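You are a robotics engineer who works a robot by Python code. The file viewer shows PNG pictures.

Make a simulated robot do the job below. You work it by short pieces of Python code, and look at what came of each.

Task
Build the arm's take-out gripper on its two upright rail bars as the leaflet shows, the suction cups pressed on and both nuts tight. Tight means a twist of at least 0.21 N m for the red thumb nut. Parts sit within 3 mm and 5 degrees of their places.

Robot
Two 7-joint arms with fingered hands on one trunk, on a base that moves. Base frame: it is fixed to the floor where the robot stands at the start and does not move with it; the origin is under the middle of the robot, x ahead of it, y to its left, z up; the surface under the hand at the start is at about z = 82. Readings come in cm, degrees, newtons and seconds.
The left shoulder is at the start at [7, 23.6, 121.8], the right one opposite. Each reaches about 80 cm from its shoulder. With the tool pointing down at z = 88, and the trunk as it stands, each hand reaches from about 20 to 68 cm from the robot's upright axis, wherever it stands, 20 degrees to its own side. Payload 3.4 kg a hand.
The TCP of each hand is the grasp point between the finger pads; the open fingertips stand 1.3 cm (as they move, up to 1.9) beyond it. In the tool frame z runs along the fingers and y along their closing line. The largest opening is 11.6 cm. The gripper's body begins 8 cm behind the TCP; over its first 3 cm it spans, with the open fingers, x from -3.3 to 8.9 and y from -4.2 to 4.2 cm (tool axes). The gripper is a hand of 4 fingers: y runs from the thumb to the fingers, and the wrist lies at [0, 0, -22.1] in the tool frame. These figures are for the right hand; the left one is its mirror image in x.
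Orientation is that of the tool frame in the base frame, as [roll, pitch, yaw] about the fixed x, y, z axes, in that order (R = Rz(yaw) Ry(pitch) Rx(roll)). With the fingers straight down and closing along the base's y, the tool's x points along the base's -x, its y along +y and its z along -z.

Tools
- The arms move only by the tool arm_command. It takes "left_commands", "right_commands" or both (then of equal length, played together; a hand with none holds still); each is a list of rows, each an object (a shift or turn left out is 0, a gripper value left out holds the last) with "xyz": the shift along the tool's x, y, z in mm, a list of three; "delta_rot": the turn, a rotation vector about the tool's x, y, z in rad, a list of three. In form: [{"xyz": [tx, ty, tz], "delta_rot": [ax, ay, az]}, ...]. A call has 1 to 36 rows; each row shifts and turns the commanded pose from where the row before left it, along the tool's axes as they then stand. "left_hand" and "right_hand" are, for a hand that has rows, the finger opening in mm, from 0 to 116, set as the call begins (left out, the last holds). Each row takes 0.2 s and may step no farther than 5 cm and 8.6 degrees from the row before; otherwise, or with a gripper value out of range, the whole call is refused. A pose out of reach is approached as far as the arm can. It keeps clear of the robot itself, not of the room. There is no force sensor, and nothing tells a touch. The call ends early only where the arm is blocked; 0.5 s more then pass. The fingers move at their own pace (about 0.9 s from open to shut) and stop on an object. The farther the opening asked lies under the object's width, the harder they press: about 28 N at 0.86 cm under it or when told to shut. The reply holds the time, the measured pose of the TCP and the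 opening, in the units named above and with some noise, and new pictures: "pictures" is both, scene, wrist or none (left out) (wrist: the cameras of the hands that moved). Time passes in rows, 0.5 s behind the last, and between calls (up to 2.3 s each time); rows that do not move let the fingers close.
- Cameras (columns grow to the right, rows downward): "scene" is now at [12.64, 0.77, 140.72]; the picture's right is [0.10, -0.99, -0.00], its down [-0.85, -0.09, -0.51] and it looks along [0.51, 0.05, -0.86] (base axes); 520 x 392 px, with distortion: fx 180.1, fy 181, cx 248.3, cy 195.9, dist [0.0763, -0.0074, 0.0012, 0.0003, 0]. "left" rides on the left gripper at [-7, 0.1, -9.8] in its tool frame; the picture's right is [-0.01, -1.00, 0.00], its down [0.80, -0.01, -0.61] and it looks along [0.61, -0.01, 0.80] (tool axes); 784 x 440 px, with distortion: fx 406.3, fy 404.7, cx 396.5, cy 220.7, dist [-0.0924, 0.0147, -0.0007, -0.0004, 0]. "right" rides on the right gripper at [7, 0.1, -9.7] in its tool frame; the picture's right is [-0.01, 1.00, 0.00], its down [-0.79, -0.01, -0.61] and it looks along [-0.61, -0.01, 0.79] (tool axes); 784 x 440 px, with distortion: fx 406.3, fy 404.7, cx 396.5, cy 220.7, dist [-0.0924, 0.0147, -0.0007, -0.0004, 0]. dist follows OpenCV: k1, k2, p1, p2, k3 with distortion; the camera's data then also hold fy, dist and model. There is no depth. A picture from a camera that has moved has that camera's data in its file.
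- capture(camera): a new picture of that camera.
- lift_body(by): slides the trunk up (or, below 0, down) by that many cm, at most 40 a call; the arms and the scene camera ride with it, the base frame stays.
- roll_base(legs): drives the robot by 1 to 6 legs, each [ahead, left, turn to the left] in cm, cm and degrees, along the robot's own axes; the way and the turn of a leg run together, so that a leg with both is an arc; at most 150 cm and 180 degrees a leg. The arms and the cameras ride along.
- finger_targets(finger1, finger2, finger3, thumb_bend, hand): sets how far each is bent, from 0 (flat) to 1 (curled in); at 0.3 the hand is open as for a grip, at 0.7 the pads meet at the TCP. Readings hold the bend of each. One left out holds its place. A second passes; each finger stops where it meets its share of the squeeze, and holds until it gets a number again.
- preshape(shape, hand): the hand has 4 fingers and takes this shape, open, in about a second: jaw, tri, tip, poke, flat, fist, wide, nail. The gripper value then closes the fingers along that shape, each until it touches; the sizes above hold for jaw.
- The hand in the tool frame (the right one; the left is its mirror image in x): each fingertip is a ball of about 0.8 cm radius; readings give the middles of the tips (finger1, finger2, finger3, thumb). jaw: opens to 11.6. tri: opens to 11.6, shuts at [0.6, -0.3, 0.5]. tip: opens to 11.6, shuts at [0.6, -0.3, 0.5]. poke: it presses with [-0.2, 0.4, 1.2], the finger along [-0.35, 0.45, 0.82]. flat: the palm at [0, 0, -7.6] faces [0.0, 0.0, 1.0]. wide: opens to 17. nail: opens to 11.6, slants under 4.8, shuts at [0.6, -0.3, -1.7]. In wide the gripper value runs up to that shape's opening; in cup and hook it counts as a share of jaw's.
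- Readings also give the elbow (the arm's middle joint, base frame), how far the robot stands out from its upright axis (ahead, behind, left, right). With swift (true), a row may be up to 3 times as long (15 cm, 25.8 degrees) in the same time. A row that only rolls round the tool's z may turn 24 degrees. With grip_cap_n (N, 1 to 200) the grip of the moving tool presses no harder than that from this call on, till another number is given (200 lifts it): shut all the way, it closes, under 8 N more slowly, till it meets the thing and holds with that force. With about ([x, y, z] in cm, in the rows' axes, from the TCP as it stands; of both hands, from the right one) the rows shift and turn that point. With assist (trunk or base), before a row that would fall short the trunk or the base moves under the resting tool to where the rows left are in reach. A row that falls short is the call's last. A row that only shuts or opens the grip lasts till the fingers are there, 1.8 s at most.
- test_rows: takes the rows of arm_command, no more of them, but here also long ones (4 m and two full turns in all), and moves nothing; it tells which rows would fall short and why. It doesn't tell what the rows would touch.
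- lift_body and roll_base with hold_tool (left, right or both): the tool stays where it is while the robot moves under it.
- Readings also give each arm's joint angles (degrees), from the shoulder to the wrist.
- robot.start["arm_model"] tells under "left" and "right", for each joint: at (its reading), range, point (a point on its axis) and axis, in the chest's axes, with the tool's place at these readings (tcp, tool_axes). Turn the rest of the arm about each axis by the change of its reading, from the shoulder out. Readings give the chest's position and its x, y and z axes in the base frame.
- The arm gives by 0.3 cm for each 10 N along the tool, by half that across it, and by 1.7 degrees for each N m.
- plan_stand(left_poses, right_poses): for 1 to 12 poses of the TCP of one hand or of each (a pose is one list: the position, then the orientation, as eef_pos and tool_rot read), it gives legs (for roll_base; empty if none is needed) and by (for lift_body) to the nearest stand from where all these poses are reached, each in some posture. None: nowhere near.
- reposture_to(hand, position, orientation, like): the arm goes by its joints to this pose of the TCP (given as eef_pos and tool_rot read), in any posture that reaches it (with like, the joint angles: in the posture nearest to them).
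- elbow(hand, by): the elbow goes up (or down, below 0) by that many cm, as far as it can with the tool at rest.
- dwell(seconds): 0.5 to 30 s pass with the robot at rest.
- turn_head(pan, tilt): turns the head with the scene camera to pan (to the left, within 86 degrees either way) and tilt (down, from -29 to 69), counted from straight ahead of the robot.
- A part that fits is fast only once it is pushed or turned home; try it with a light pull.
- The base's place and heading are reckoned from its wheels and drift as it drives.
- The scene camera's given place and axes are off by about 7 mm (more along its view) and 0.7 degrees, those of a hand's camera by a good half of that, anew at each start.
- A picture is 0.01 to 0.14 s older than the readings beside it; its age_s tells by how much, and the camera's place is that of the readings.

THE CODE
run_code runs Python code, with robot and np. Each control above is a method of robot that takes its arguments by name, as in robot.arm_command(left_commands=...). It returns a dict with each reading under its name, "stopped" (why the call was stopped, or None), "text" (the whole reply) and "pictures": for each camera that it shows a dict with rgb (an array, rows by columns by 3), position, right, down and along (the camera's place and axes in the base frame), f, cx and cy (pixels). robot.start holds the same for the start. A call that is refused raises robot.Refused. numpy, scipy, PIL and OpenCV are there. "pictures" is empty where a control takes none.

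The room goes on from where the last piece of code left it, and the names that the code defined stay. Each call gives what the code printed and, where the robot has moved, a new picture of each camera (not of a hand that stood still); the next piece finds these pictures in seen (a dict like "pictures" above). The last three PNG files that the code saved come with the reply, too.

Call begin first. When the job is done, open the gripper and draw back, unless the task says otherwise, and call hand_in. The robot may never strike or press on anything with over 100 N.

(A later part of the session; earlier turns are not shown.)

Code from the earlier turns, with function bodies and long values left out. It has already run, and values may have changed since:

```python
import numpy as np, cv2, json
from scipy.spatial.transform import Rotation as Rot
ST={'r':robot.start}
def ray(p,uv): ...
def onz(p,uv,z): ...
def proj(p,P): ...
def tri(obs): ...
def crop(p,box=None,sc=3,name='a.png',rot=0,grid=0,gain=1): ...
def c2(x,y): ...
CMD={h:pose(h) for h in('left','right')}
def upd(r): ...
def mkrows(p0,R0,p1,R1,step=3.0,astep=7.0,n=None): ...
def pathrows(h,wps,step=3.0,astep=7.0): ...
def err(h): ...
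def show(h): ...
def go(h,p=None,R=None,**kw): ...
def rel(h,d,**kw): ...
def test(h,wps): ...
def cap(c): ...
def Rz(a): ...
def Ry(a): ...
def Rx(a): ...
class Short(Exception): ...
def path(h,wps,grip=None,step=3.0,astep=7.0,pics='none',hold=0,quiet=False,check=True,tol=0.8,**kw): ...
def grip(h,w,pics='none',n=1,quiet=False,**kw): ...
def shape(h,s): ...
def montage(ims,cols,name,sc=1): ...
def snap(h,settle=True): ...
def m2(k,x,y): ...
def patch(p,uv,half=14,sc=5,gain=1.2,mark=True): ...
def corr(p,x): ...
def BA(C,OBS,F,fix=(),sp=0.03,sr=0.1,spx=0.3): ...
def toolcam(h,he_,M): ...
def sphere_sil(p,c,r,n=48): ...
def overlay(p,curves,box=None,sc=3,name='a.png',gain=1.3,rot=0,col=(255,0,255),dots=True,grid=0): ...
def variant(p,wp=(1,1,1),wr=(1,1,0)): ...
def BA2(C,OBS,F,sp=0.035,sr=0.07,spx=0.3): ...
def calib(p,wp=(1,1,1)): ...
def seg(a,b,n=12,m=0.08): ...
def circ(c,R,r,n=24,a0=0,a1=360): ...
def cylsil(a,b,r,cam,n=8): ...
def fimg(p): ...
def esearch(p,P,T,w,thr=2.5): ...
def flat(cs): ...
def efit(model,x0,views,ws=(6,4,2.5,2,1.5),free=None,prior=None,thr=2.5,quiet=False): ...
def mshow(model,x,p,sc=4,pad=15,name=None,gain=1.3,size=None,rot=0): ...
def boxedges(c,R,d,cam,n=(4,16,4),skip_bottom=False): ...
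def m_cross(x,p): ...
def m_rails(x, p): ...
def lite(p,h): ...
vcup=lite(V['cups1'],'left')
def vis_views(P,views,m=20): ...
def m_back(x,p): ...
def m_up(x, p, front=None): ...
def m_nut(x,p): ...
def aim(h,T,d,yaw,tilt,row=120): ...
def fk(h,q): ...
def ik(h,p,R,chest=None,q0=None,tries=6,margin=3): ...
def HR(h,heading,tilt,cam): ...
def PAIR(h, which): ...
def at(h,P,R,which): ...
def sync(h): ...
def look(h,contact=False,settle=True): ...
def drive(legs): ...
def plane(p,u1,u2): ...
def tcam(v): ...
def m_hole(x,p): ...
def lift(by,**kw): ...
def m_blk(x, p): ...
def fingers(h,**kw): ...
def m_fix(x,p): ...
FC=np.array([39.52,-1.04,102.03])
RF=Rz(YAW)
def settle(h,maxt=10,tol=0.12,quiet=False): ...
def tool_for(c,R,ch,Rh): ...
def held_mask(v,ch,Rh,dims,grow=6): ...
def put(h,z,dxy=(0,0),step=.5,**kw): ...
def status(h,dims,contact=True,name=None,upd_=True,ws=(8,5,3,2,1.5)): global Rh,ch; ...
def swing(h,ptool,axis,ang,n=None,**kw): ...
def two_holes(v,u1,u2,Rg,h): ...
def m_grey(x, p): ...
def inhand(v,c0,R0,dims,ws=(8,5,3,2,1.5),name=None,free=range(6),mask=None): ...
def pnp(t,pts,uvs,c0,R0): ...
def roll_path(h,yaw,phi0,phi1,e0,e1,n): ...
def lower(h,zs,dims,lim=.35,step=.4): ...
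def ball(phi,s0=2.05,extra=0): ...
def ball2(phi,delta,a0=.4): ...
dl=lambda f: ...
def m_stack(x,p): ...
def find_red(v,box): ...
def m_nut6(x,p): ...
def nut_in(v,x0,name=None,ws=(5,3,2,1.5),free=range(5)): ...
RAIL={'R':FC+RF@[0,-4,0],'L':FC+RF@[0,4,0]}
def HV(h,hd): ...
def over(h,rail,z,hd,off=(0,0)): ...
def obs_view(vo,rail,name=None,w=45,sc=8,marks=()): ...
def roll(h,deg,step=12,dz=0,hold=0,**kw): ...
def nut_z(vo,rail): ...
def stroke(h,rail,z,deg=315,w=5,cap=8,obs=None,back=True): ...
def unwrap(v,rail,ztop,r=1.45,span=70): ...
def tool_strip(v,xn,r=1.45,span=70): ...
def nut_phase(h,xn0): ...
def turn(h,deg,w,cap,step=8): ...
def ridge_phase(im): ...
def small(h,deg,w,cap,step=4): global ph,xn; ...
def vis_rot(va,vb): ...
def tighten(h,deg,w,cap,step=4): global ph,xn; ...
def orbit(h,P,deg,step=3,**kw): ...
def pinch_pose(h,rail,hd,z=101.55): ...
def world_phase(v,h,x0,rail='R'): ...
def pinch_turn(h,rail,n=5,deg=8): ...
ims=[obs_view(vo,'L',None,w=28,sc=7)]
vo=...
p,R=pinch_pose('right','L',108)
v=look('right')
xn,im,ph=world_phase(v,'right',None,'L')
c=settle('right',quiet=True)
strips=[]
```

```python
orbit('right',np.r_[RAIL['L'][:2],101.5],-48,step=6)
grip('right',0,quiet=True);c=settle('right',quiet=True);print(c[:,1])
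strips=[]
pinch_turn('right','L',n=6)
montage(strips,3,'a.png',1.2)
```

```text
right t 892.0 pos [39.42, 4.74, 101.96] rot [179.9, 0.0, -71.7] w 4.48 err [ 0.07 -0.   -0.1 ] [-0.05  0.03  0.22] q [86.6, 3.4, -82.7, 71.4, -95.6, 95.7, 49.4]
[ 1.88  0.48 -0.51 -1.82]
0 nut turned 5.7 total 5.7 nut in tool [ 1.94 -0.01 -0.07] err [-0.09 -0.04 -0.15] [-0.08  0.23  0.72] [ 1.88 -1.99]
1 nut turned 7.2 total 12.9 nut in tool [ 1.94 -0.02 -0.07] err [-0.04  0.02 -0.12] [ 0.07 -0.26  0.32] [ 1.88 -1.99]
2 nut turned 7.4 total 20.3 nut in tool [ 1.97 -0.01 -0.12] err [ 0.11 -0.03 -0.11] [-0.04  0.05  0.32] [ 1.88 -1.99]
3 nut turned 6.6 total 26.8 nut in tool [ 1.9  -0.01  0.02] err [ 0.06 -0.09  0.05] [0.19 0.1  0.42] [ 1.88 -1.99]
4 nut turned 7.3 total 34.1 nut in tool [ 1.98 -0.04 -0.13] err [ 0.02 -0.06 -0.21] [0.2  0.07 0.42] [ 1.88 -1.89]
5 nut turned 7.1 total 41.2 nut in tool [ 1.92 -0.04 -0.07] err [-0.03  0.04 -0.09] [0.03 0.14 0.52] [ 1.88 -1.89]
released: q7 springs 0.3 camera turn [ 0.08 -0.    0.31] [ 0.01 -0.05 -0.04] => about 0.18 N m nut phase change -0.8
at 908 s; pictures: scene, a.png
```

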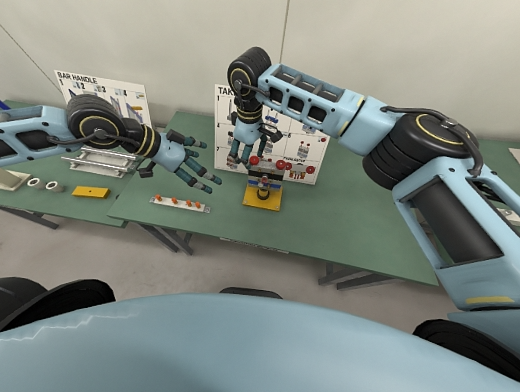

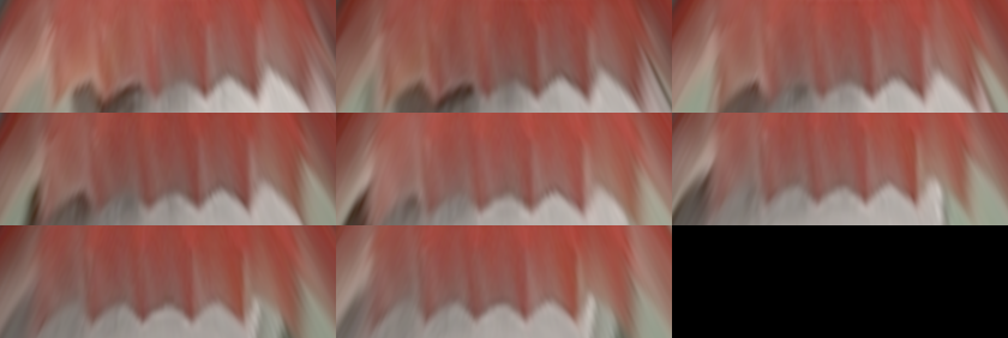

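```python
for k in range(2):
    orbit('right',np.r_[RAIL['L'][:2],101.5],-48,step=6,quiet=True)
    grip('right',0,quiet=True);c=settle('right',quiet=True)
    strips=[]
    pinch_turn('right','L',n=6)
    vo=look('left',settle=False);print('nut top',nut_z(vo,'L'))
montage(strips,3,'a.png',1.2)
```

```text
0 nut turned -0.2 total -0.2 nut in tool [ 1.96  0.14 -0.11] err [ 0.24 -0.07 -0.1 ] [-0.07  0.19  0.67] [ 2.1 -1.8]
1 nut turned 0.7 total 0.5 nut in tool [ 1.95  0.15 -0.13] err [ 0.34  0.03 -0.12] [-0.24  0.09  0.57] [ 2.1  -1.74]
2 nut turned 6.8 total 7.3 nut in tool [ 1.94  0.15 -0.13] err [ 0.22 -0.04 -0.22] [-0.33  0.03  0.87] [ 2.1  -1.74]
3 nut turned 5.1 total 12.4 nut in tool [ 2.04  0.13 -0.12] err [ 0.24  0.02 -0.15] [-0.23  0.06  0.57] [ 2.1  -1.74]
4 nut turned 6.9 total 19.3 nut in tool [ 2.02  0.11 -0.02] err [ 0.2  -0.05 -0.01] [ 0.06 -0.02  0.97] [ 2.1  -1.81]
5 nut turned -2.5 total 16.8 nut in tool [ 2.38  0.05 -0.03] err [ 0.29  0.3  -0.07] [ 0.23 -0.13  0.37] [ 1.9  -1.81]
released: q7 springs 0.0 camera turn [-0.02  0.29  0.5 ] [ 0.27 -0.05  0.05] => about 0.29 N m nut phase change -0.2
nut top 102.08
0 nut turned 1.1 total 1.1 nut in tool [ 1.93  0.13 -0.21] err [ 0.31  0.01 -0.25] [-0.25  0.19  0.46] [ 2.08 -1.84]
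1 nut turned 3.8 total 4.8 nut in tool [ 1.96  0.14 -0.14] err [ 0.22  0.06 -0.15] [-0.21  0.03  0.56] [ 2.08 -1.84]
2 nut turned 7.8 total 12.6 nut in tool [ 1.95  0.13 -0.14] err [ 0.08 -0.06 -0.2 ] [-0.12 -0.05  0.56] [ 2.08 -1.84]
3 nut turned 6.8 total 19.4 nut in tool [ 1.94  0.15 -0.09] err [ 0.2  -0.07 -0.22] [-0.13 -0.04  0.76] [ 2.08 -1.84]
4 nut turned -1.1 total 18.4 nut in tool [ 2.29  0.1  -0.05] err [ 0.24  0.24 -0.1 ] [0.22 0.06 0.36] [ 2.   -1.74]
5 nut turned -0.4 total 17.9 nut in tool [ 2.4   0.06 -0.1 ] err [ 0.45  0.31 -0.1 ] [-0.18 -0.09  0.56] [ 1.86 -1.68]
released: q7 springs 0.3 camera turn [0.22 0.14 0.8 ] [ 0.27 -0.12  0.  ] => about 0.47 N m nut phase change -1.6
nut top 102.02
at 948 s; pictures: scene, a.png
```

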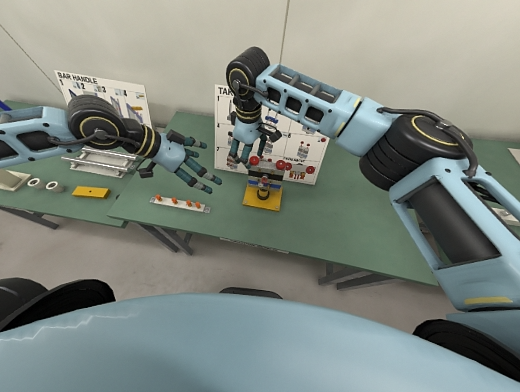

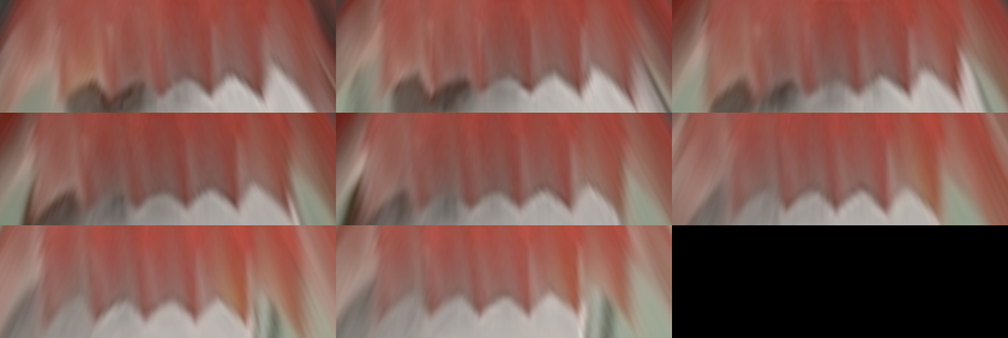

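```python
def recentre(h,rail,hd,xoff=1.85):
    p,R=pinch_pose(h,rail,hd);go(h,p,R,astep=6,step=.6,quiet=True,hold=1)
    v=look(h);x,_,_=world_phase(v,h,None,rail)
    go(h,CMD[h][0]+R@np.array([x[0]-xoff,x[1]-0.02,0]),step=.2,quiet=True,hold=1)
    v=look(h);x,_,_=world_phase(v,h,None,rail);return CMD[h][0]+R@np.r_[x[:2],.5]
def pinch2(h,rail,hd,n=4,deg=8):
    P=recentre(h,rail,hd)
    v=look(h,settle=False);xn,im,ph=world_phase(v,h,None,rail);e0=err(h)[1][2]
    grip(h,0,quiet=True);c=settle(h,quiet=True);out=[];tot=0
    for k in range(n):
        r=orbit(h,P,deg,step=2,quiet=True,check=False);v=calib(snap(h,False),(1,1,0))
        xn,im,ph2=world_phase(v,h,None,rail);d=(ph2-ph+deg/2+11.25)%22.5-11.25+deg/2;ph=ph2;tot+=d
        out.append((round(d,1),round(xn[0],2),round(err(h)[1][2]-e0,2)))
        if abs(xn[0]-1.9)>.3: break
    va=v;q0=ST['r'][h+'_joint angles'][6]
    grip(h,44,quiet=True);settle(h,quiet=True);v=look(h);vr_=vis_rot(va,v)
    print(rail,'steps (nut deg, x, lag)',[tuple(map(float,o)) for o in out],'total',round(tot,1),'| spring',round(vr_[0][2],2),'deg = %.2f N m'%(vr_[0][2]/1.7),'shift',vr_[1],'q7',round(ST['r'][h+'_joint angles'][6]-q0,1));return tot
for k in range(3): 
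    if pinch2('right','L',100)<4: break
```

```text
L steps (nut deg, x, lag) [(-0.7, 1.87, 0.4), (-0.5, 1.9, 0.7), (-0.4, 1.89, 0.7), (1.8, 1.72, 0.7)] total 0.2 | spring 0.66 deg = 0.39 N m shift [-0.04  0.02 -0.03] q7 0.6
at 965 s; pictures: scene, right
```

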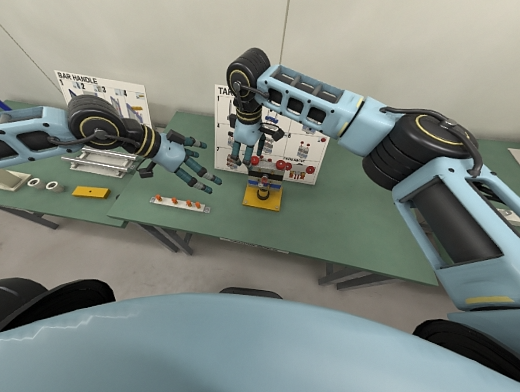

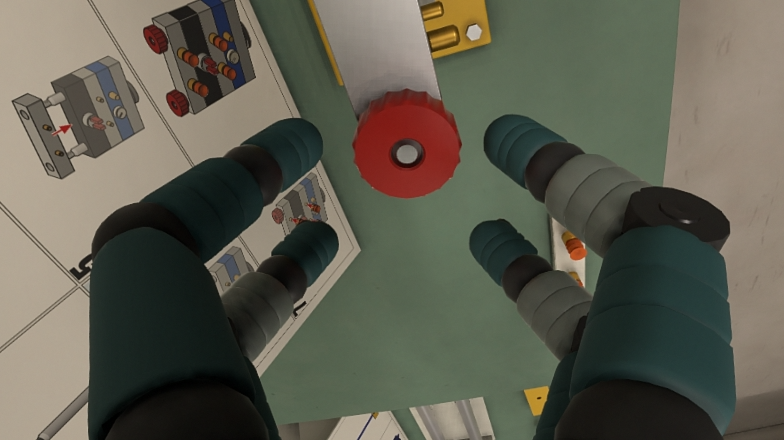

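```python
rel('right',[0,0,3],step=1)
p,R=pinch_pose('right','R',282)
path('right',[([39,-1,105.5],HV('right',175)),(p+[0,0,3],R)],astep=8)
go('right',p,R,step=.5,quiet=True)
for k in range(4):
    if pinch2('right','R',282)<4: break
```

```text
right t 966.3 pos [40.87, 4.6, 104.84] rot [-179.9, -0.4, -111.9] w 4.53 err [ 0.29  0.04 -0.2 ] [-0.23  0.07  0.09] q [89.0, 1.2, -80.0, 65.9, -95.4, 98.9, 86.3]
right t 972.4 pos [39.68, -6.84, 104.94] rot [179.7, -0.2, 101.8] w 4.53 err [ 0.2   0.04 -0.11] [ 0.26 -0.25 -0.2 ] q [88.8, 25.7, -81.0, 89.5, -91.4, 98.1, -128.0]
R steps (nut deg, x, lag) [(0.8, 1.92, 0.8), (-2.1, 2.32, 0.2)] total -1.3 | spring -0.12 deg = -0.07 N m shift [ 0.37 -0.05 -0.18] q7 0.1
at 987 s; pictures: scene, right
```

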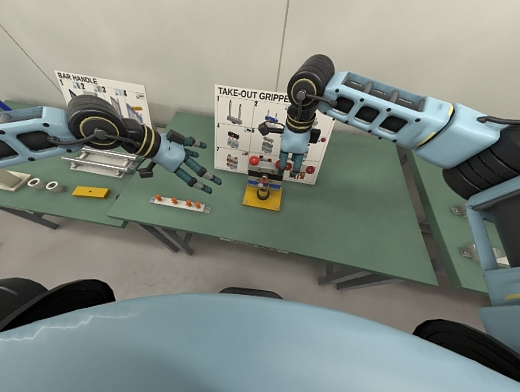

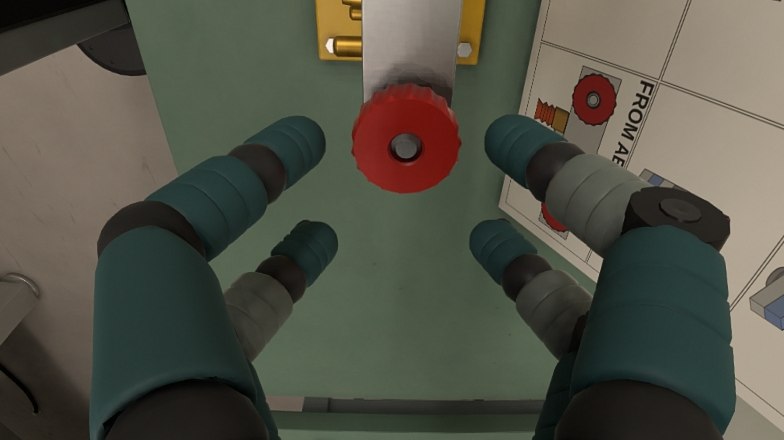

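```python
pinch2('right','R',274,n=1,deg=9)
pinch2('right','R',268,n=2,deg=7)
```

```text
R steps (nut deg, x, lag) [(-0.6, 2.03, 0.3)] total -0.6 | spring -0.04 deg = -0.02 N m shift [ 0.16 -0.02 -0.06] q7 0.1
R steps (nut deg, x, lag) [(-0.9, 1.86, 0.3), (-0.1, 1.9, 0.6)] total -1.1 | spring 0.37 deg = 0.22 N m shift [ 0.01 -0.01 -0.06] q7 0.3
at 1013 s; pictures: scene, right
```

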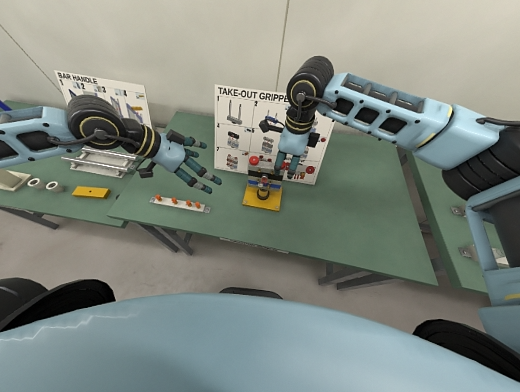

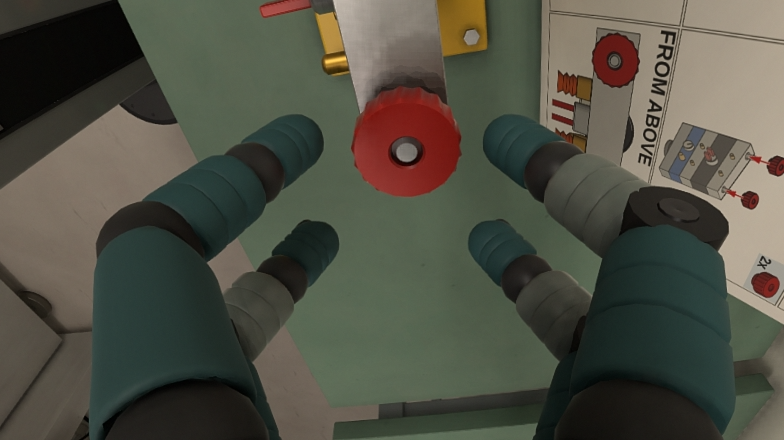

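```python
pinch2('right','R',268,n=4,deg=7)
pinch2('right','R',292,n=4,deg=7)
```

```text
R steps (nut deg, x, lag) [(-0.1, 1.75, 0.4), (-0.7, 1.8, 0.7), (-0.8, 1.88, 0.9), (4.0, 1.79, 1.0)] total 2.5 | spring 0.94 deg = 0.55 N m shift [ 0.05  0.06 -0.23] q7 1.0
R steps (nut deg, x, lag) [(-0.9, 1.8, 0.2), (-0.1, 1.84, 0.4), (0.1, 1.77, 0.8), (5.5, 1.82, 0.7)] total 4.6 | spring 0.68 deg = 0.40 N m shift [-0.02 -0.06 -0.04] q7 0.6
at 1048 s; pictures: scene, right
```

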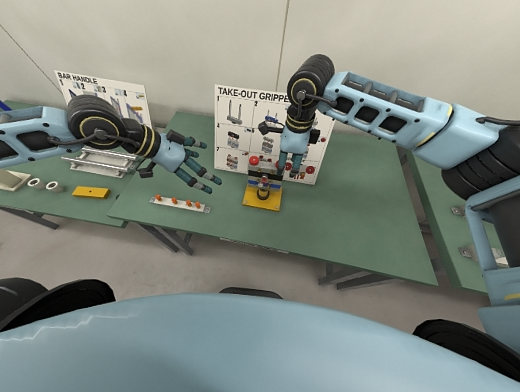

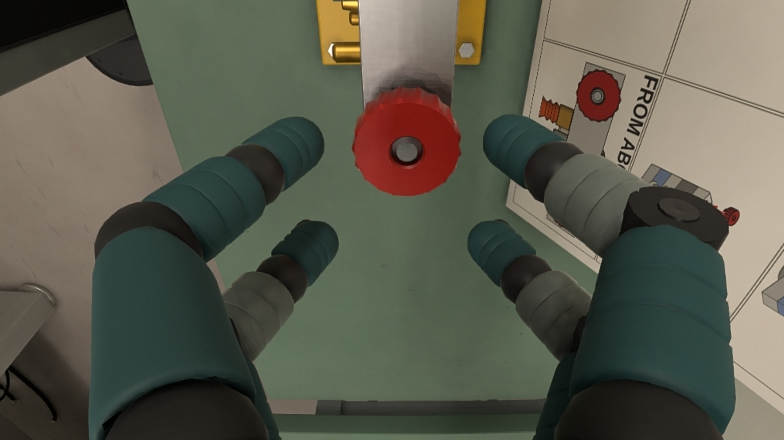

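```python
rel('right',[0,0,5],step=1)
path('right',[([37,-14,108],HV('right',190)),([34,-24,106],HV('right',100))],astep=8)
grip('right',116)
CV=[]
for hd,tilt,T,d in[(-90,0,(32.5,28,84.5),22),(-135,10,(32.5,28,84.5),20),(180,5,(32.5,28,84.5),19)]:
    p,R=aim('left',T,d,hd,tilt,row=150);print(p)
    if not CV: go('left',[34,24,104],HR('left',-75,20,'near'))
    go('left',p,R);CV.append(look('left'))
montage([crop(v,(200,20,620,280),1.85,None,gain=1.2) for v in CV],2,'a.png')
```

```text
right t 1049.2 pos [38.81, -6.94, 107.03] rot [180.0, -0.2, 84.2] w 4.42 err [ 0.01 -0.09 -0.04] [ 0.15 -0.13  0.16] q [89.9, 25.8, -78.9, 90.9, -89.9, 100.8, -108.7]
right t 1054.9 pos [34.03, -23.97, 105.78] rot [-179.9, 0.1, -79.9] w 4.42 err [ 0.03  0.03 -0.22] [ 0.12 -0.08  0.1 ] q [84.9, 60.7, -74.8, 113.5, -88.1, 100.6, 42.8]
right w 11.46 bend [0.3, 0.3, 0.3, 0.31] tips [[1.88, 6.53, 0.4], [-1.86, 6.63, 0.37], [-1.9, -6.54, 0.35], [1.78, -6.61, 0.51]] err [-0.2   0.11 -0.12] [ 0.12 -0.08  0.1 ]
[32.5  31.14 94.22]
left t 1058.0 pos [33.77, 23.77, 104.16] rot [179.9, -19.9, -74.9] w 11.54 err [-0.23 -0.23  0.16] [0.07 0.12 0.07] q [120.0, 72.8, -119.6, 117.1, -71.3, 69.0, 54.1]
left t 1059.6 pos [32.43, 30.92, 94.2] rot [-179.9, 0.0, -89.9] w 11.54 err [-0.07 -0.22 -0.02] [ 0.  -0.1  0.1] q [105.9, 70.1, -120.6, 114.5, -91.9, 73.5, 43.1]
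[35.03 30.52 91.94]
left t 1062.0 pos [34.83, 30.4, 91.93] rot [179.8, -9.9, -134.8] w 11.54 err [-0.2  -0.12 -0.01] [0.21 0.07 0.17] q [97.6, 62.7, -116.2, 98.2, -79.1, 72.4, -13.7]
[34.87 27.99 91.38]
left t 1064.5 pos [34.81, 27.84, 91.48] rot [179.9, -5.2, 179.8] w 11.54 err [-0.06 -0.15  0.1 ] [ 0.1   0.2  -0.21] q [97.6, 57.3, -117.4, 102.5, -86.9, 72.4, -47.3]
at 1065 s; pictures: scene, right, left, a.png
```

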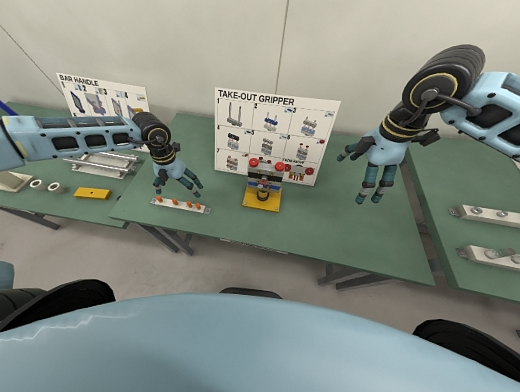

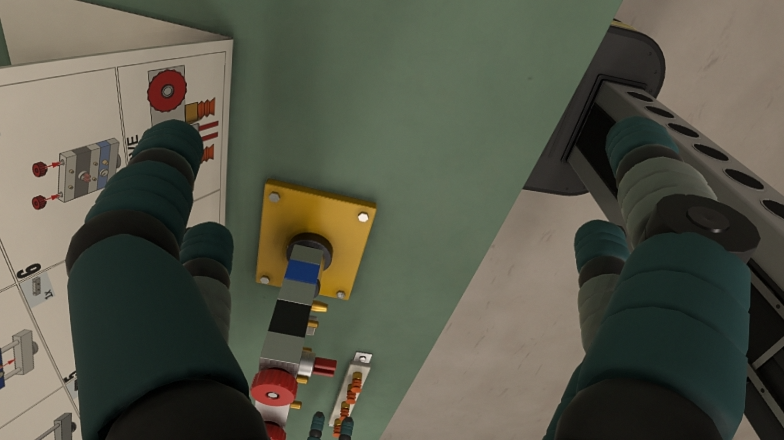

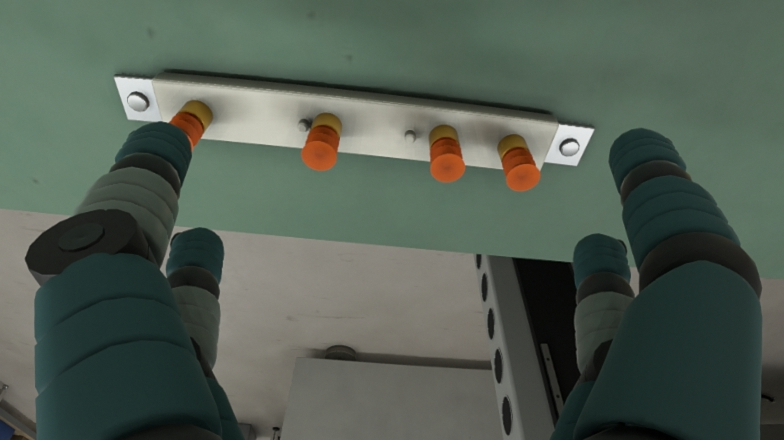

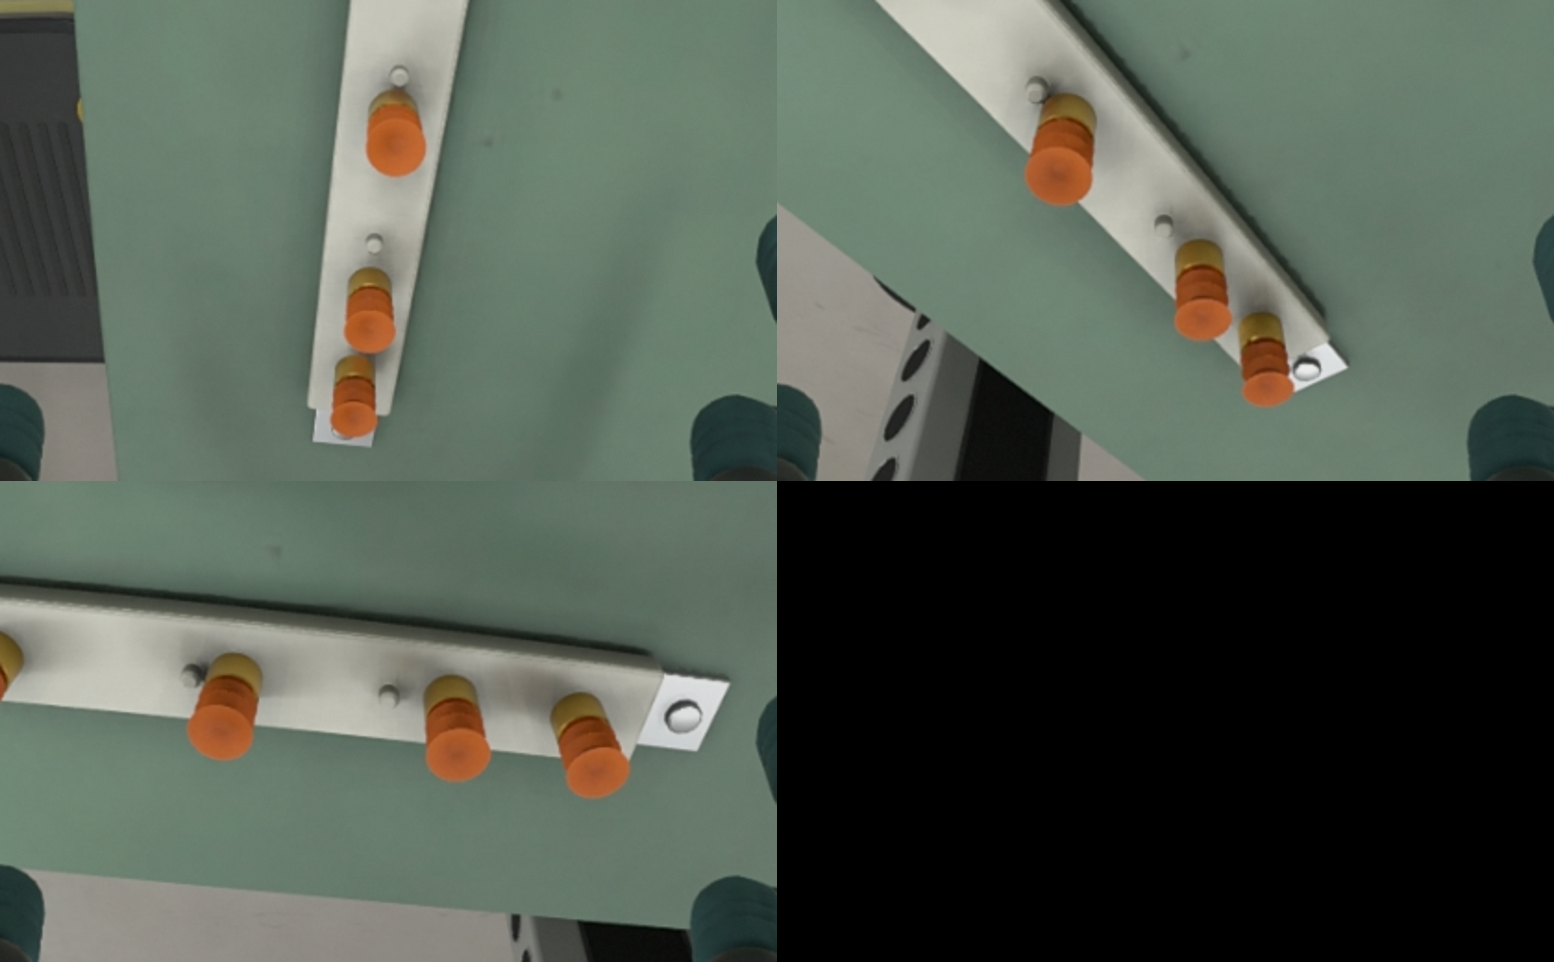

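```python
def axR(a):
    a=np.array(a,float);a/=np.linalg.norm(a);u=np.cross(a,[0,1,0] if abs(a[1])<.9 else [1,0,0]);u/=np.linalg.norm(u);return np.c_[u,np.cross(a,u),a]
def cup_curves(top,a,cam,L,rt,rb,lb):
    """top: centre of the lip, a: axis from socket to lip"""
    bot=top-a*L;vv=(cam-bot)/np.linalg.norm(cam-bot);ca=vv@a;w=vv-a*ca;w/=np.linalg.norm(w)+1e-9;Rr=np.c_[w,np.cross(a,w),a]
    vt=(cam-top)/np.linalg.norm(cam-top)
    o=[circ(top,Rr,rt,12,90,270)+(True,),circ(top,Rr,rt,10,-80,80)+(vt@a>.15,)]
    o+=[circ(bot,Rr,rb,11,-75,75)+(ca<.97,),circ(bot+a*lb,Rr,rb,7,-55,55)+(ca<.8,)]
    o+=[(P,T,ca<.93) for P,T,_ in cylsil(bot+a*.1,bot+a*(lb-.15),rb,cam,4)]
    return o
def m_cup(x,p):
    a=Rot.from_rotvec(np.radians([x[3],x[4],0])).as_matrix()[:,2]
    a=p.get('Rcup',np.eye(3))@a
    return cup_curves(np.array(x[:3]),a,p['position'],*x[5:9])
g={}
g[4],_=tri([(CV[0],(200+354/1.85,20+418/1.85)),(CV[2],(522,178))])
g[3],_=tri([(CV[0],(200+369/1.85,20+331/1.85)),(CV[2],(447.5,168))])
g[2],_=tri([(CV[0],(200+396/1.85,20+148/1.85)),(CV[2],(320,156))])
g[1]=onz(vcup,(223,185),85.4)
print(g)
CUP={}
for k in(4,3,2):
    CUP[k]=efit(m_cup,np.r_[g[k],0,0,2.55,.72,.68,1.0],CV,ws=(4,3,2,1.5),free=(0,1,2,5,6,7,8))
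montage([mshow(m_cup,CUP[3],v,size=450,gain=1.3) for v in CV],3,'a.png')
```

```text
{4: array([32.09, 22.47, 85.56]), 3: array([32.5 , 25.78, 85.52]), 2: array([33.04, 31.22, 85.51]), 1: array([33.48, 37.28, 85.4 ])}
fit [32.06 22.42 85.51  0.    0.    2.54  0.74  0.69  1.14] n 137 med 0.27
fit [32.49 25.8  85.51  0.    0.    2.55  0.74  0.68  1.15] n 129 med 0.38
fit [3.30e+01 3.13e+01 8.55e+01 0.00e+00 0.00e+00 2.58e+00 7.41e-01 6.76e-01 2.34e+09] n 98 med 0.43
at 1065 s; pictures: a.png
```

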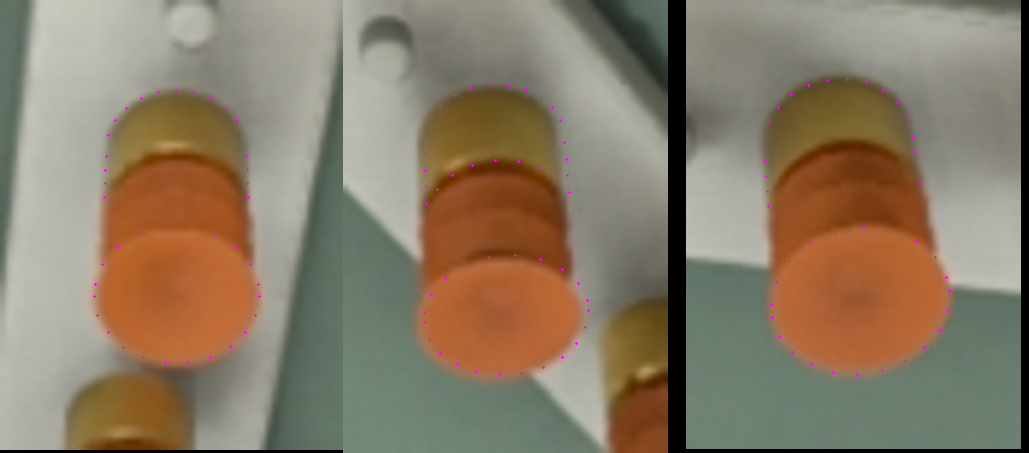

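```python
def finger_pts(yt,xs_,sg):
    k=np.interp(yt,[0.4,1.75,3.7,6.6],[0,1,2,3])
    dip=np.interp(k,[0,1,2,3],[1.4,2.6,4.3,6.4]);pip=np.interp(k,[0,1,2,3],[4.0,4.85,5.4,5.9])
    J=np.array([[xs_,yt,.45],[xs_,dip,-1.15],[xs_,pip,-3.45],[xs_,3.0,-8.3]]);J[:,1]*=sg;r=[.8,.8,1.15,1.4];o=[]
    for i in range(3):
        for t in np.linspace(0,1,7,endpoint=False): o.append(np.r_[J[i]+(J[i+1]-J[i])*t,(r[i]+(r[i+1]-r[i])*t**2)])
    o.append(np.r_[xs_,sg*(yt+.25),1.35,.2])
    return o
def hand_spheres(h,ycam,yoff):
    s=1 if h=='right' else -1;o=[]
    for sg in(-1,1): o+=finger_pts(ycam,1.9*s,sg)+finger_pts(yoff,-1.9*s,sg)
    for x in(-1.6,0,1.6):
        for y in(-2.5,0,2.5):
            for z in(-9.3,-11): o.append([x,y,z,1.8])
    for z in np.arange(-14,-28,-2.5): o.append([0,0,z,5.0])
    for x,z in((4.5,-11),(6,-10.8),(7.3,-10),(7.8,-11.5),(7,-13)): o.append([x*s,0,z,1.9])
    return np.array(o)
def dbox(P,lo,hi): return np.linalg.norm(np.maximum(0,np.maximum(np.array(lo)-P,P-np.array(hi))),axis=1)
def dcylx(P,y,z,r,L):
    a=np.maximum(0,np.hypot(P[:,1]-y,P[:,2]-z)-r);b=np.maximum(0,np.maximum(-1.28-L-P[:,0],P[:,0]+1.28));return np.hypot(a,b)
NZ={'U':99.42,'D':94.3};NY={'L':2.0,'R':-2.0}
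def clearance(h,p,R,ycam,yoff,cups=(),top=4):
    S=hand_spheres(h,ycam,yoff);W=p+S[:,:3]@R.T;P=(W-[FC[0],FC[1],0])@RF;D={}
    D['stack']=dbox(P,[-1.28,-5.55,88.9],[1.28,5.55,100.5]);D['nuts']=dbox(P,[-1.5,-5.5,100.5],[1.5,5.5,102.1])
    D['nipper']=dcylx(P,0,96.85,.97,1.15);D['jaws']=dbox(P,[-4.25,-.68,96.38],[-2,.68,97.32])
    D['gauge']=dcylx(P,1.25,92.12,.88,.85);D['brass']=dcylx(P,-1.5,92.12,.45,1.4);D['post']=dbox(P,[-2.2,-2.2,82],[2.2,2.2,89]);D['plate']=dbox(P,[-5.6,-7,82],[5.6,7,83.6])
    for a in NZ:
        for b in NY: D[a+b]=dcylx(P,NY[b],NZ[a],*((.73,2.6) if a+b in cups else (.28,.87)))
    D['table']=W[:,2]-82.05
    o=sorted((round(float((d-S[:,3]).min()),2),k) for k,d in D.items());return o[:top]
def ins_pose(key,th,s0,gap=0,rollx=0,h='left'):
    R=RF@Rx(rollx)@HR(h,0,90-th,'far');P=np.r_[FC[:2],0]+RF@[-1.28-s0-gap,NY[key[1]],NZ[key[0]]]
    return at(h,P,R,'cam'),R
done=[]
for key in('UL','UR','DL','DR'):
    for th in(20,30,40):
        p,R=ins_pose(key,th,1.75)
        print(key,th,'held',clearance('left',p,R,1.35,.5,done,3),'open',clearance('left',p,R,1.8,1.8,done,2),ik('left',p,R,tries=2))
    done.append(key)
```

```text
UL 20 held [(0.05, 'jaws'), (0.62, 'UL'), (0.75, 'stack')] open [(-0.27, 'jaws'), (0.75, 'stack')] (np.float64(0.0), array([ 105.,   -2., -139.,  124., -161.,   93.,   56.]))
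UL 30 held [(0.32, 'jaws'), (0.61, 'UL'), (0.81, 'stack')] open [(-0.04, 'jaws'), (0.81, 'stack')] (np.float64(0.0), array([  97.,   14., -126.,  126., -161.,   89.,   36.]))
UL 40 held [(0.61, 'UL'), (0.7, 'jaws'), (0.89, 'nipper')] open [(0.46, 'jaws'), (0.85, 'nipper')] (np.float64(0.0), array([  91.,   22., -114.,  126., -152.,   85.,   21.]))
UR 20 held [(0.05, 'jaws'), (0.51, 'UL'), (0.62, 'UR')] open [(-0.27, 'jaws'), (0.16, 'UL')] (np.float64(0.0), array([  99.,   -3., -132.,  118., -161.,   96.,   48.]))
UR 30 held [(0.32, 'jaws'), (0.51, 'UL'), (0.61, 'UR')] open [(-0.04, 'jaws'), (0.19, 'UL')] (np.float64(0.0), array([  90.,    9., -119.,  121., -161.,   92.,   30.]))
UR 40 held [(0.54, 'UL'), (0.61, 'UR'), (0.7, 'jaws')] open [(0.23, 'UL'), (0.46, 'jaws')] (np.float64(0.0), array([  93.,   12., -114.,  121., -148.,   86.,   25.]))
DL 20 held [(0.62, 'DL'), (0.73, 'jaws'), (0.75, 'stack')] open [(0.75, 'jaws'), (0.75, 'stack')] (np.float64(0.0), array([ 34.,  28., -87., 116., 145.,  81.,  -3.]))
DL 30 held [(0.39, 'jaws'), (0.61, 'DL'), (0.81, 'stack')] open [(0.42, 'jaws'), (0.81, 'stack')] (np.float64(0.0), array([  98.,    3., -137.,  120., -161.,   85.,   49.]))
DL 40 held [(0.02, 'jaws'), (0.61, 'DL'), (0.79, 'gauge')] open [(0.1, 'jaws'), (0.8, 'nipper')] (np.float64(0.0), array([  83.,   21., -117.,  121., -161.,   84.,   23.]))
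DR 20 held [(0.51, 'DL'), (0.62, 'DR'), (0.73, 'jaws')] open [(0.16, 'DL'), (0.75, 'jaws')] (np.float64(0.0), array([  95.,  -11., -140.,  111., -161.,   93.,   56.]))
DR 30 held [(0.39, 'jaws'), (0.51, 'DL'), (0.61, 'DR')] open [(0.19, 'DL'), (0.42, 'jaws')] (np.float64(0.0), array([  91.,    2., -129.,  114., -161.,   88.,   41.]))
DR 40 held [(0.02, 'jaws'), (0.54, 'DL'), (0.61, 'DR')] open [(0.1, 'jaws'), (0.23, 'DL')] (np.float64(0.0), array([  81.,   13., -114.,  116., -159.,   86.,   22.]))
at 1065 s; pictures: none, as the robot has not moved
```

```python
CD=[2.55,.73,.68,1.12]
rel('left',[0,0,5])
lift(-8,hold_tool='both')
def cup_approach(k,th,c0):
    R=HR('left',-96.2,th,'near')
    go('left',at('left',np.r_[c0[:2],88.2],R,'cam'),R,grip=30,quiet=True)
    v=look('left')
    x=efit(m_cup,np.r_[c0[:2],85.51,0,0,CD],[v],ws=(8,5,3,2,1.5),free=(0,1))
    return v,x,R
go('left',[33,26,97],HR('left',-110,10,'near'))
v,xcup,Rp=cup_approach(4,40,CUP[4]);show('left')
mshow(m_cup,xcup,v,size=450,name='a.png')
for key,th in(('UL',40),('DR',28),('DL',28)):
    print(test('left',[([32,20,98],HR('left',-96,40,'near')),([31,12,101],HR('left',20,45,'far')),ins_pose(key,th,1.75,4),ins_pose(key,th,1.75)]).split('\n')[0][:250])
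```

```text
left t 1066.1 pos [34.87, 27.78, 96.32] rot [179.9, -5.1, 179.9] w 11.54 err [ 0.01 -0.17 -0.05] [ 0.07  0.06 -0.07] q [104.1, 59.9, -114.5, 105.7, -83.1, 80.1, -47.2]
chest [-9.21, 0.05, 114.84]
left t 1067.9 pos [34.71, 27.75, 96.54] rot [179.9, -5.0, 179.9] w 11.54 err [-0.15 -0.2   0.17] [ 0.07 -0.04 -0.07] q [112.3, 60.7, -110.3, 105.8, -76.6, 90.2, -47.6]
right t 1067.9 pos [33.98, -23.88, 105.86] rot [-179.9, 0.1, -79.9] w 11.49 err [-0.02  0.12 -0.14] [ 0.12 -0.08  0.1 ] q [93.8, 57.2, -70.6, 108.4, -80.5, 110.5, 43.5]
left t 1070.7 pos [32.86, 25.68, 97.02] rot [-179.9, -10.1, -110.2] w 11.54 err [-0.14 -0.32  0.02] [-0.13 -0.06 -0.18] q [115.7, 66.9, -111.8, 111.5, -70.9, 84.3, 21.6]
fit [32.01 22.29 85.51  0.    0.    2.55  0.73  0.68  1.12] n 32 med 0.69
left t 1072.9 pos [31.79, 21.06, 89.79] rot [179.8, -39.9, -96.3] w 3.0 err [-0.14 -0.2  -0.  ] [ 0.1   0.12 -0.19] q [98.2, 73.7, -113.8, 108.2, -52.0, 60.2, 11.2]
every row is in reach
every row is in reach
every row is in reach
at 1073 s; pictures: scene, left, a.png
```

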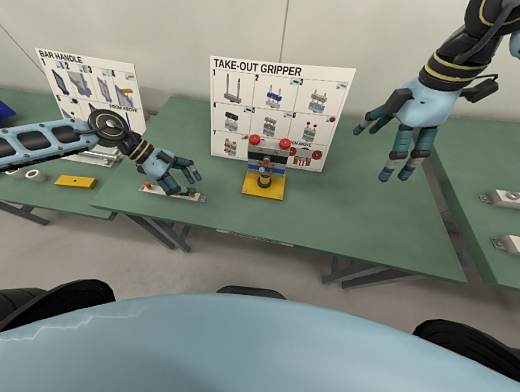

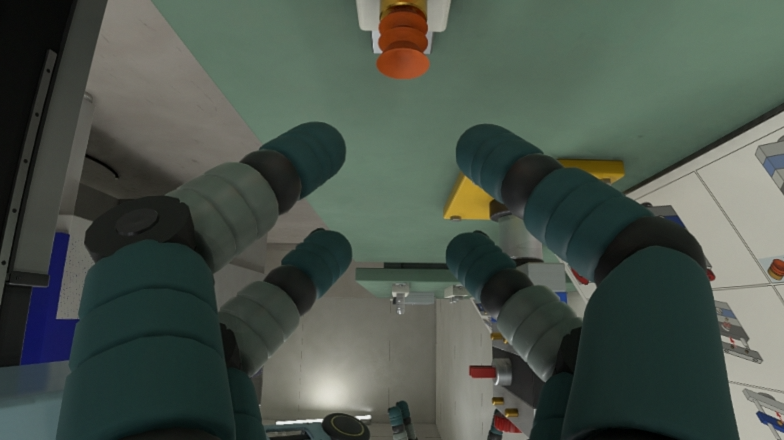

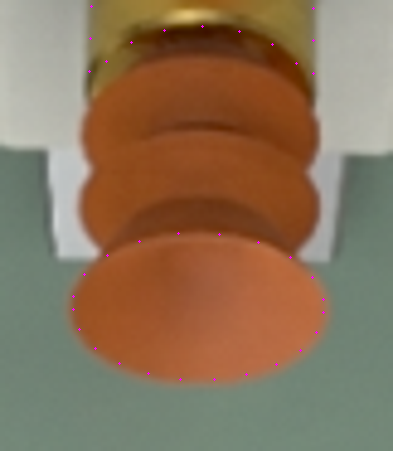

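```python
def cup_in(v,top0,a0,name=None,ws=(6,4,3,2,1.5),free=(0,1,2,3,4),prior=None,dims=None):
    t=tcam(v);t['Rcup']=axR(a0)
    x=efit(m_cup,np.r_[top0,0,0,dims or CD],[t],ws=ws,free=free,prior=prior,quiet=True)
    a=t['Rcup']@Rot.from_rotvec(np.radians([x[3],x[4],0])).as_matrix()[:,2]
    if name: mshow(m_cup,x,t,size=500,name=name,pad=25)
    pin=PAIR(v['hand'],'cam');s=(pin-(x[:3]-a*CD[0]))@a;off=(x[:3]-pin)-a*((x[:3]-pin)@a)
    print('cup top',x[:3],'axis',a,'theta',round(np.degrees(np.arctan2(a[0],-a[2])),1),'side',round(np.degrees(np.arcsin(a[1])),1),'s0',round(s,2),'axis off pinch',off)
    return x[:3],a
c=np.array([32.03,22.38])
go('left',at('left',np.r_[c,86.3],Rp,'cam'),Rp,step=.8,quiet=True)
go('left',at('left',np.r_[c,84.7],Rp,'cam'),Rp,step=.5,hold=1)
v=look('left');a0=v['tR'].T@[0,0,1];top0=v['tR'].T@(np.r_[c,85.51]-v['tp']);print(top0,a0)
top,a=cup_in(v,top0,a0,name='a.png',free=(0,1,2));top,a=cup_in(v,top,a0)
print(ST['r']['left_fingertips'])
```

```text
left t 1075.2 pos [31.87, 20.9, 86.39] rot [179.8, -39.9, -96.3] w 3.0 err [-0.04 -0.35  0.09] [ 0.12  0.14 -0.23] q [93.6, 71.9, -114.8, 106.1, -52.2, 56.2, 7.7]
[-1.53  0.02 -0.27] [ 0.64  0.   -0.77]
cup top [-1.61 -0.1  -0.44] axis [ 0.64  0.   -0.77] theta 39.9 side 0.1 s0 1.64 axis off pinch [-0.29 -0.11 -0.24]
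cup top [-1.62 -0.1  -0.47] axis [ 0.64  0.01 -0.77] theta 39.9 side 0.7 s0 1.63 axis off pinch [-0.31 -0.11 -0.26]
[[-1.98, 2.29, 0.55], [1.83, 2.31, 0.55], [1.87, -2.32, 0.53], [-1.84, -2.33, 0.39]]
at 1076 s; pictures: scene, left, a.png
```

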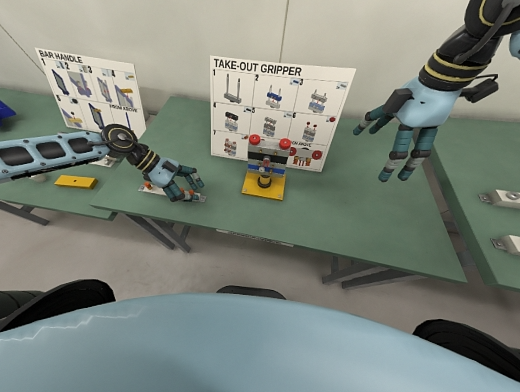

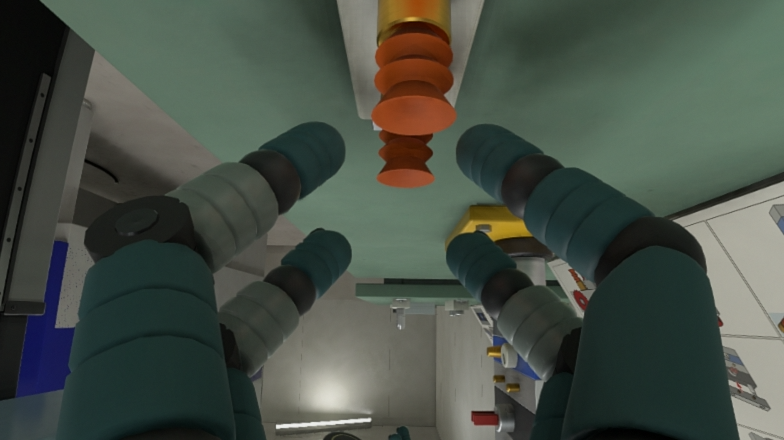

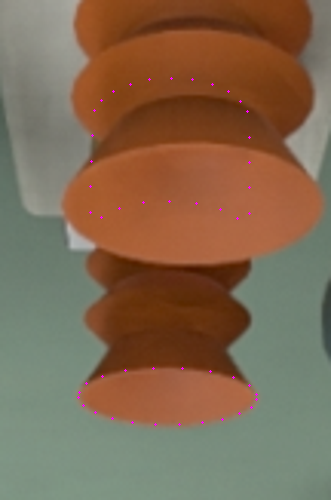

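```python
def m_lip(x,p): return [circ(np.array(x[:3]),p['Rcup'],x[3],28)+(True,)]
def lip_in(v,top0,a0,r=.735):
    t=tcam(v);t['Rcup']=axR(a0);x=efit(m_lip,np.r_[top0,r],[t],ws=(5,3,2,1.5),free=(0,1,2),quiet=True,thr=1.5)
    pin=PAIR(v['hand'],'cam');d=x[:3]-pin;off=d-a0*(d@a0);print('lip',x[:3],'s0',round(CD[0]-d@a0,2),'off',off,'world',v['tR']@off);return x[:3],off
top,off=lip_in(v,top,a0)
rel('left',v['tR']@off*[1,.8,0],step=.2,hold=1)
v=look('left');top,off=lip_in(v,top-off,a0)
grip('left',0,grip_cap_n=14,quiet=True);print(settle('left',quiet=True))
v=look('left',contact=True);top,off=lip_in(v,top,a0)
rel('left',[0,0,2.4],step=.3)
v=look('left');top,a=cup_in(v,top,a0,name='a.png')
```

```text
lip [-1.54 -0.11 -0.33] s0 1.68 off [-0.2  -0.11 -0.17] world [0.14 0.25 0.  ]
left t 1076.4 pos [31.88, 21.31, 86.29] rot [179.8, -39.9, -96.3] w 3.0 err [-0.16 -0.09 -0.01] [ 0.1   0.12 -0.19] q [93.4, 71.7, -114.6, 105.4, -51.9, 56.5, 7.1]
lip [-1.35  0.1  -0.23] s0 1.63 off [-0.04  0.1  -0.03] world [-0.09  0.06 -0.  ]
[[-1.87  1.23  0.43]
 [ 1.91  0.47  0.34]
 [ 1.89 -0.47  0.32]
 [-1.89 -1.15  0.44]]
lip [-1.44  0.   -0.51] s0 1.48 off [-0.23  0.   -0.19] world [0.03 0.29 0.  ]
left t 1083.2 pos [31.89, 21.3, 88.66] rot [179.8, -39.9, -96.3] w 0.76 err [-0.14 -0.08 -0.03] [ 0.08  0.11 -0.15] q [95.9, 73.6, -113.0, 107.2, -52.3, 59.5, 9.7]
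cup top [-1.51  0.01 -0.61] axis [ 0.64  0.01 -0.77] theta 39.5 side 0.3 s0 1.44 axis off pinch [-0.31  0.   -0.26]
at 1084 s; pictures: scene, left, a.png
```

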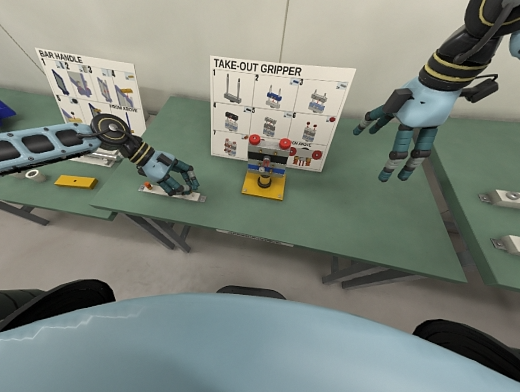

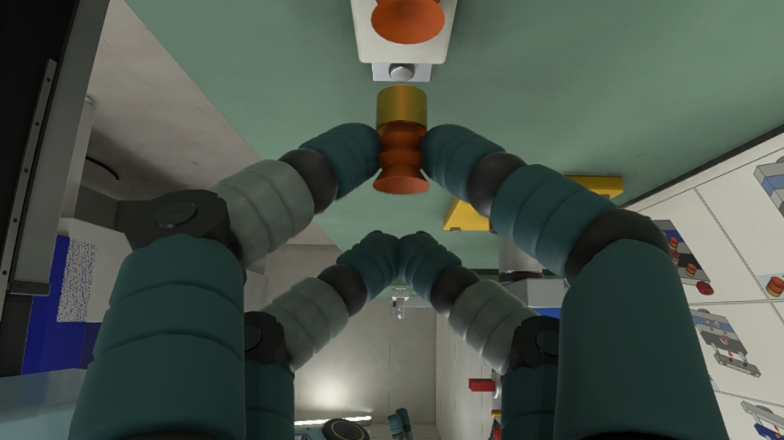

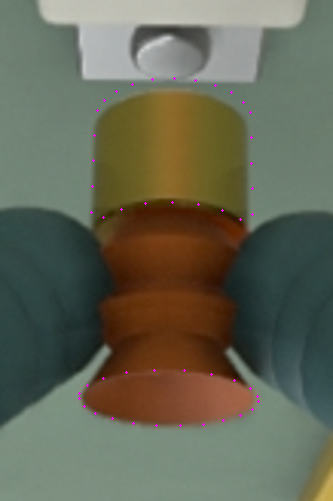

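```python
def nip(key,s=0): return np.r_[FC[:2],0]+RF@[-1.28-s,NY[key[1]],NZ[key[0]]]
def observe(key,d=25,hd=76):
    p,R=aim('right',nip(key,1.0),d,hd,52.5,row=220);return p,R
pO,RO=observe('UL');print(pO,clearance('right',pO,RO,6.6,6.6))
pI,RI=ins_pose('UL',40,1.6,3.0)
SL=hand_spheres('left',1.2,.5);SR=hand_spheres('right',6.6,6.6)
def hands_gap(pl,Rl,pr,Rr):
    A=pl+SL[:,:3]@Rl.T;B=pr+SR[:,:3]@Rr.T;return (np.linalg.norm(A[:,None]-B[None],axis=2)-SL[:,3:]-SR[:,3]).min().round(1)
for key in('UL','UR'):
    for gap in(3,0): print(key,gap,hands_gap(*ins_pose(key,40,1.6,gap),*observe(key)))
path('right',[([32,-22,104],HR('right',76,30,'near')),(pO,RO)])
path('left',[([31,20,98],HR('left',-96,40,'near')),([30,12,101],HR('left',20,45,'far')),(pI,RI)])
vl=look('left');vr=look('right',settle=False)
```

```text
[ 34.28 -11.45  99.17] [(4.15, 'nuts'), (4.16, 'stack'), (8.2, 'UR'), (9.64, 'jaws')]
UL 3 4.4
UL 0 4.8
UR 3 4.4
UR 0 4.8
right t 1086.4 pos [34.23, -11.61, 99.06] rot [-179.9, 52.4, -104.2] w 11.49 err [-0.05 -0.16 -0.11] [-0.11 -0.03 -0.28] q [67.1, 74.4, -69.7, 123.2, -65.5, 47.0, 50.0]
left t 1091.7 pos [32.14, 1.58, 98.29] rot [-179.9, 50.0, 174.2] w 0.75 err [-0.16 -0.18  0.  ] [-0.06  0.01  0.32] q [121.4, 16.8, -115.6, 136.4, -127.7, 79.3, 32.4]
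at 1092 s; pictures: scene, right, left
```

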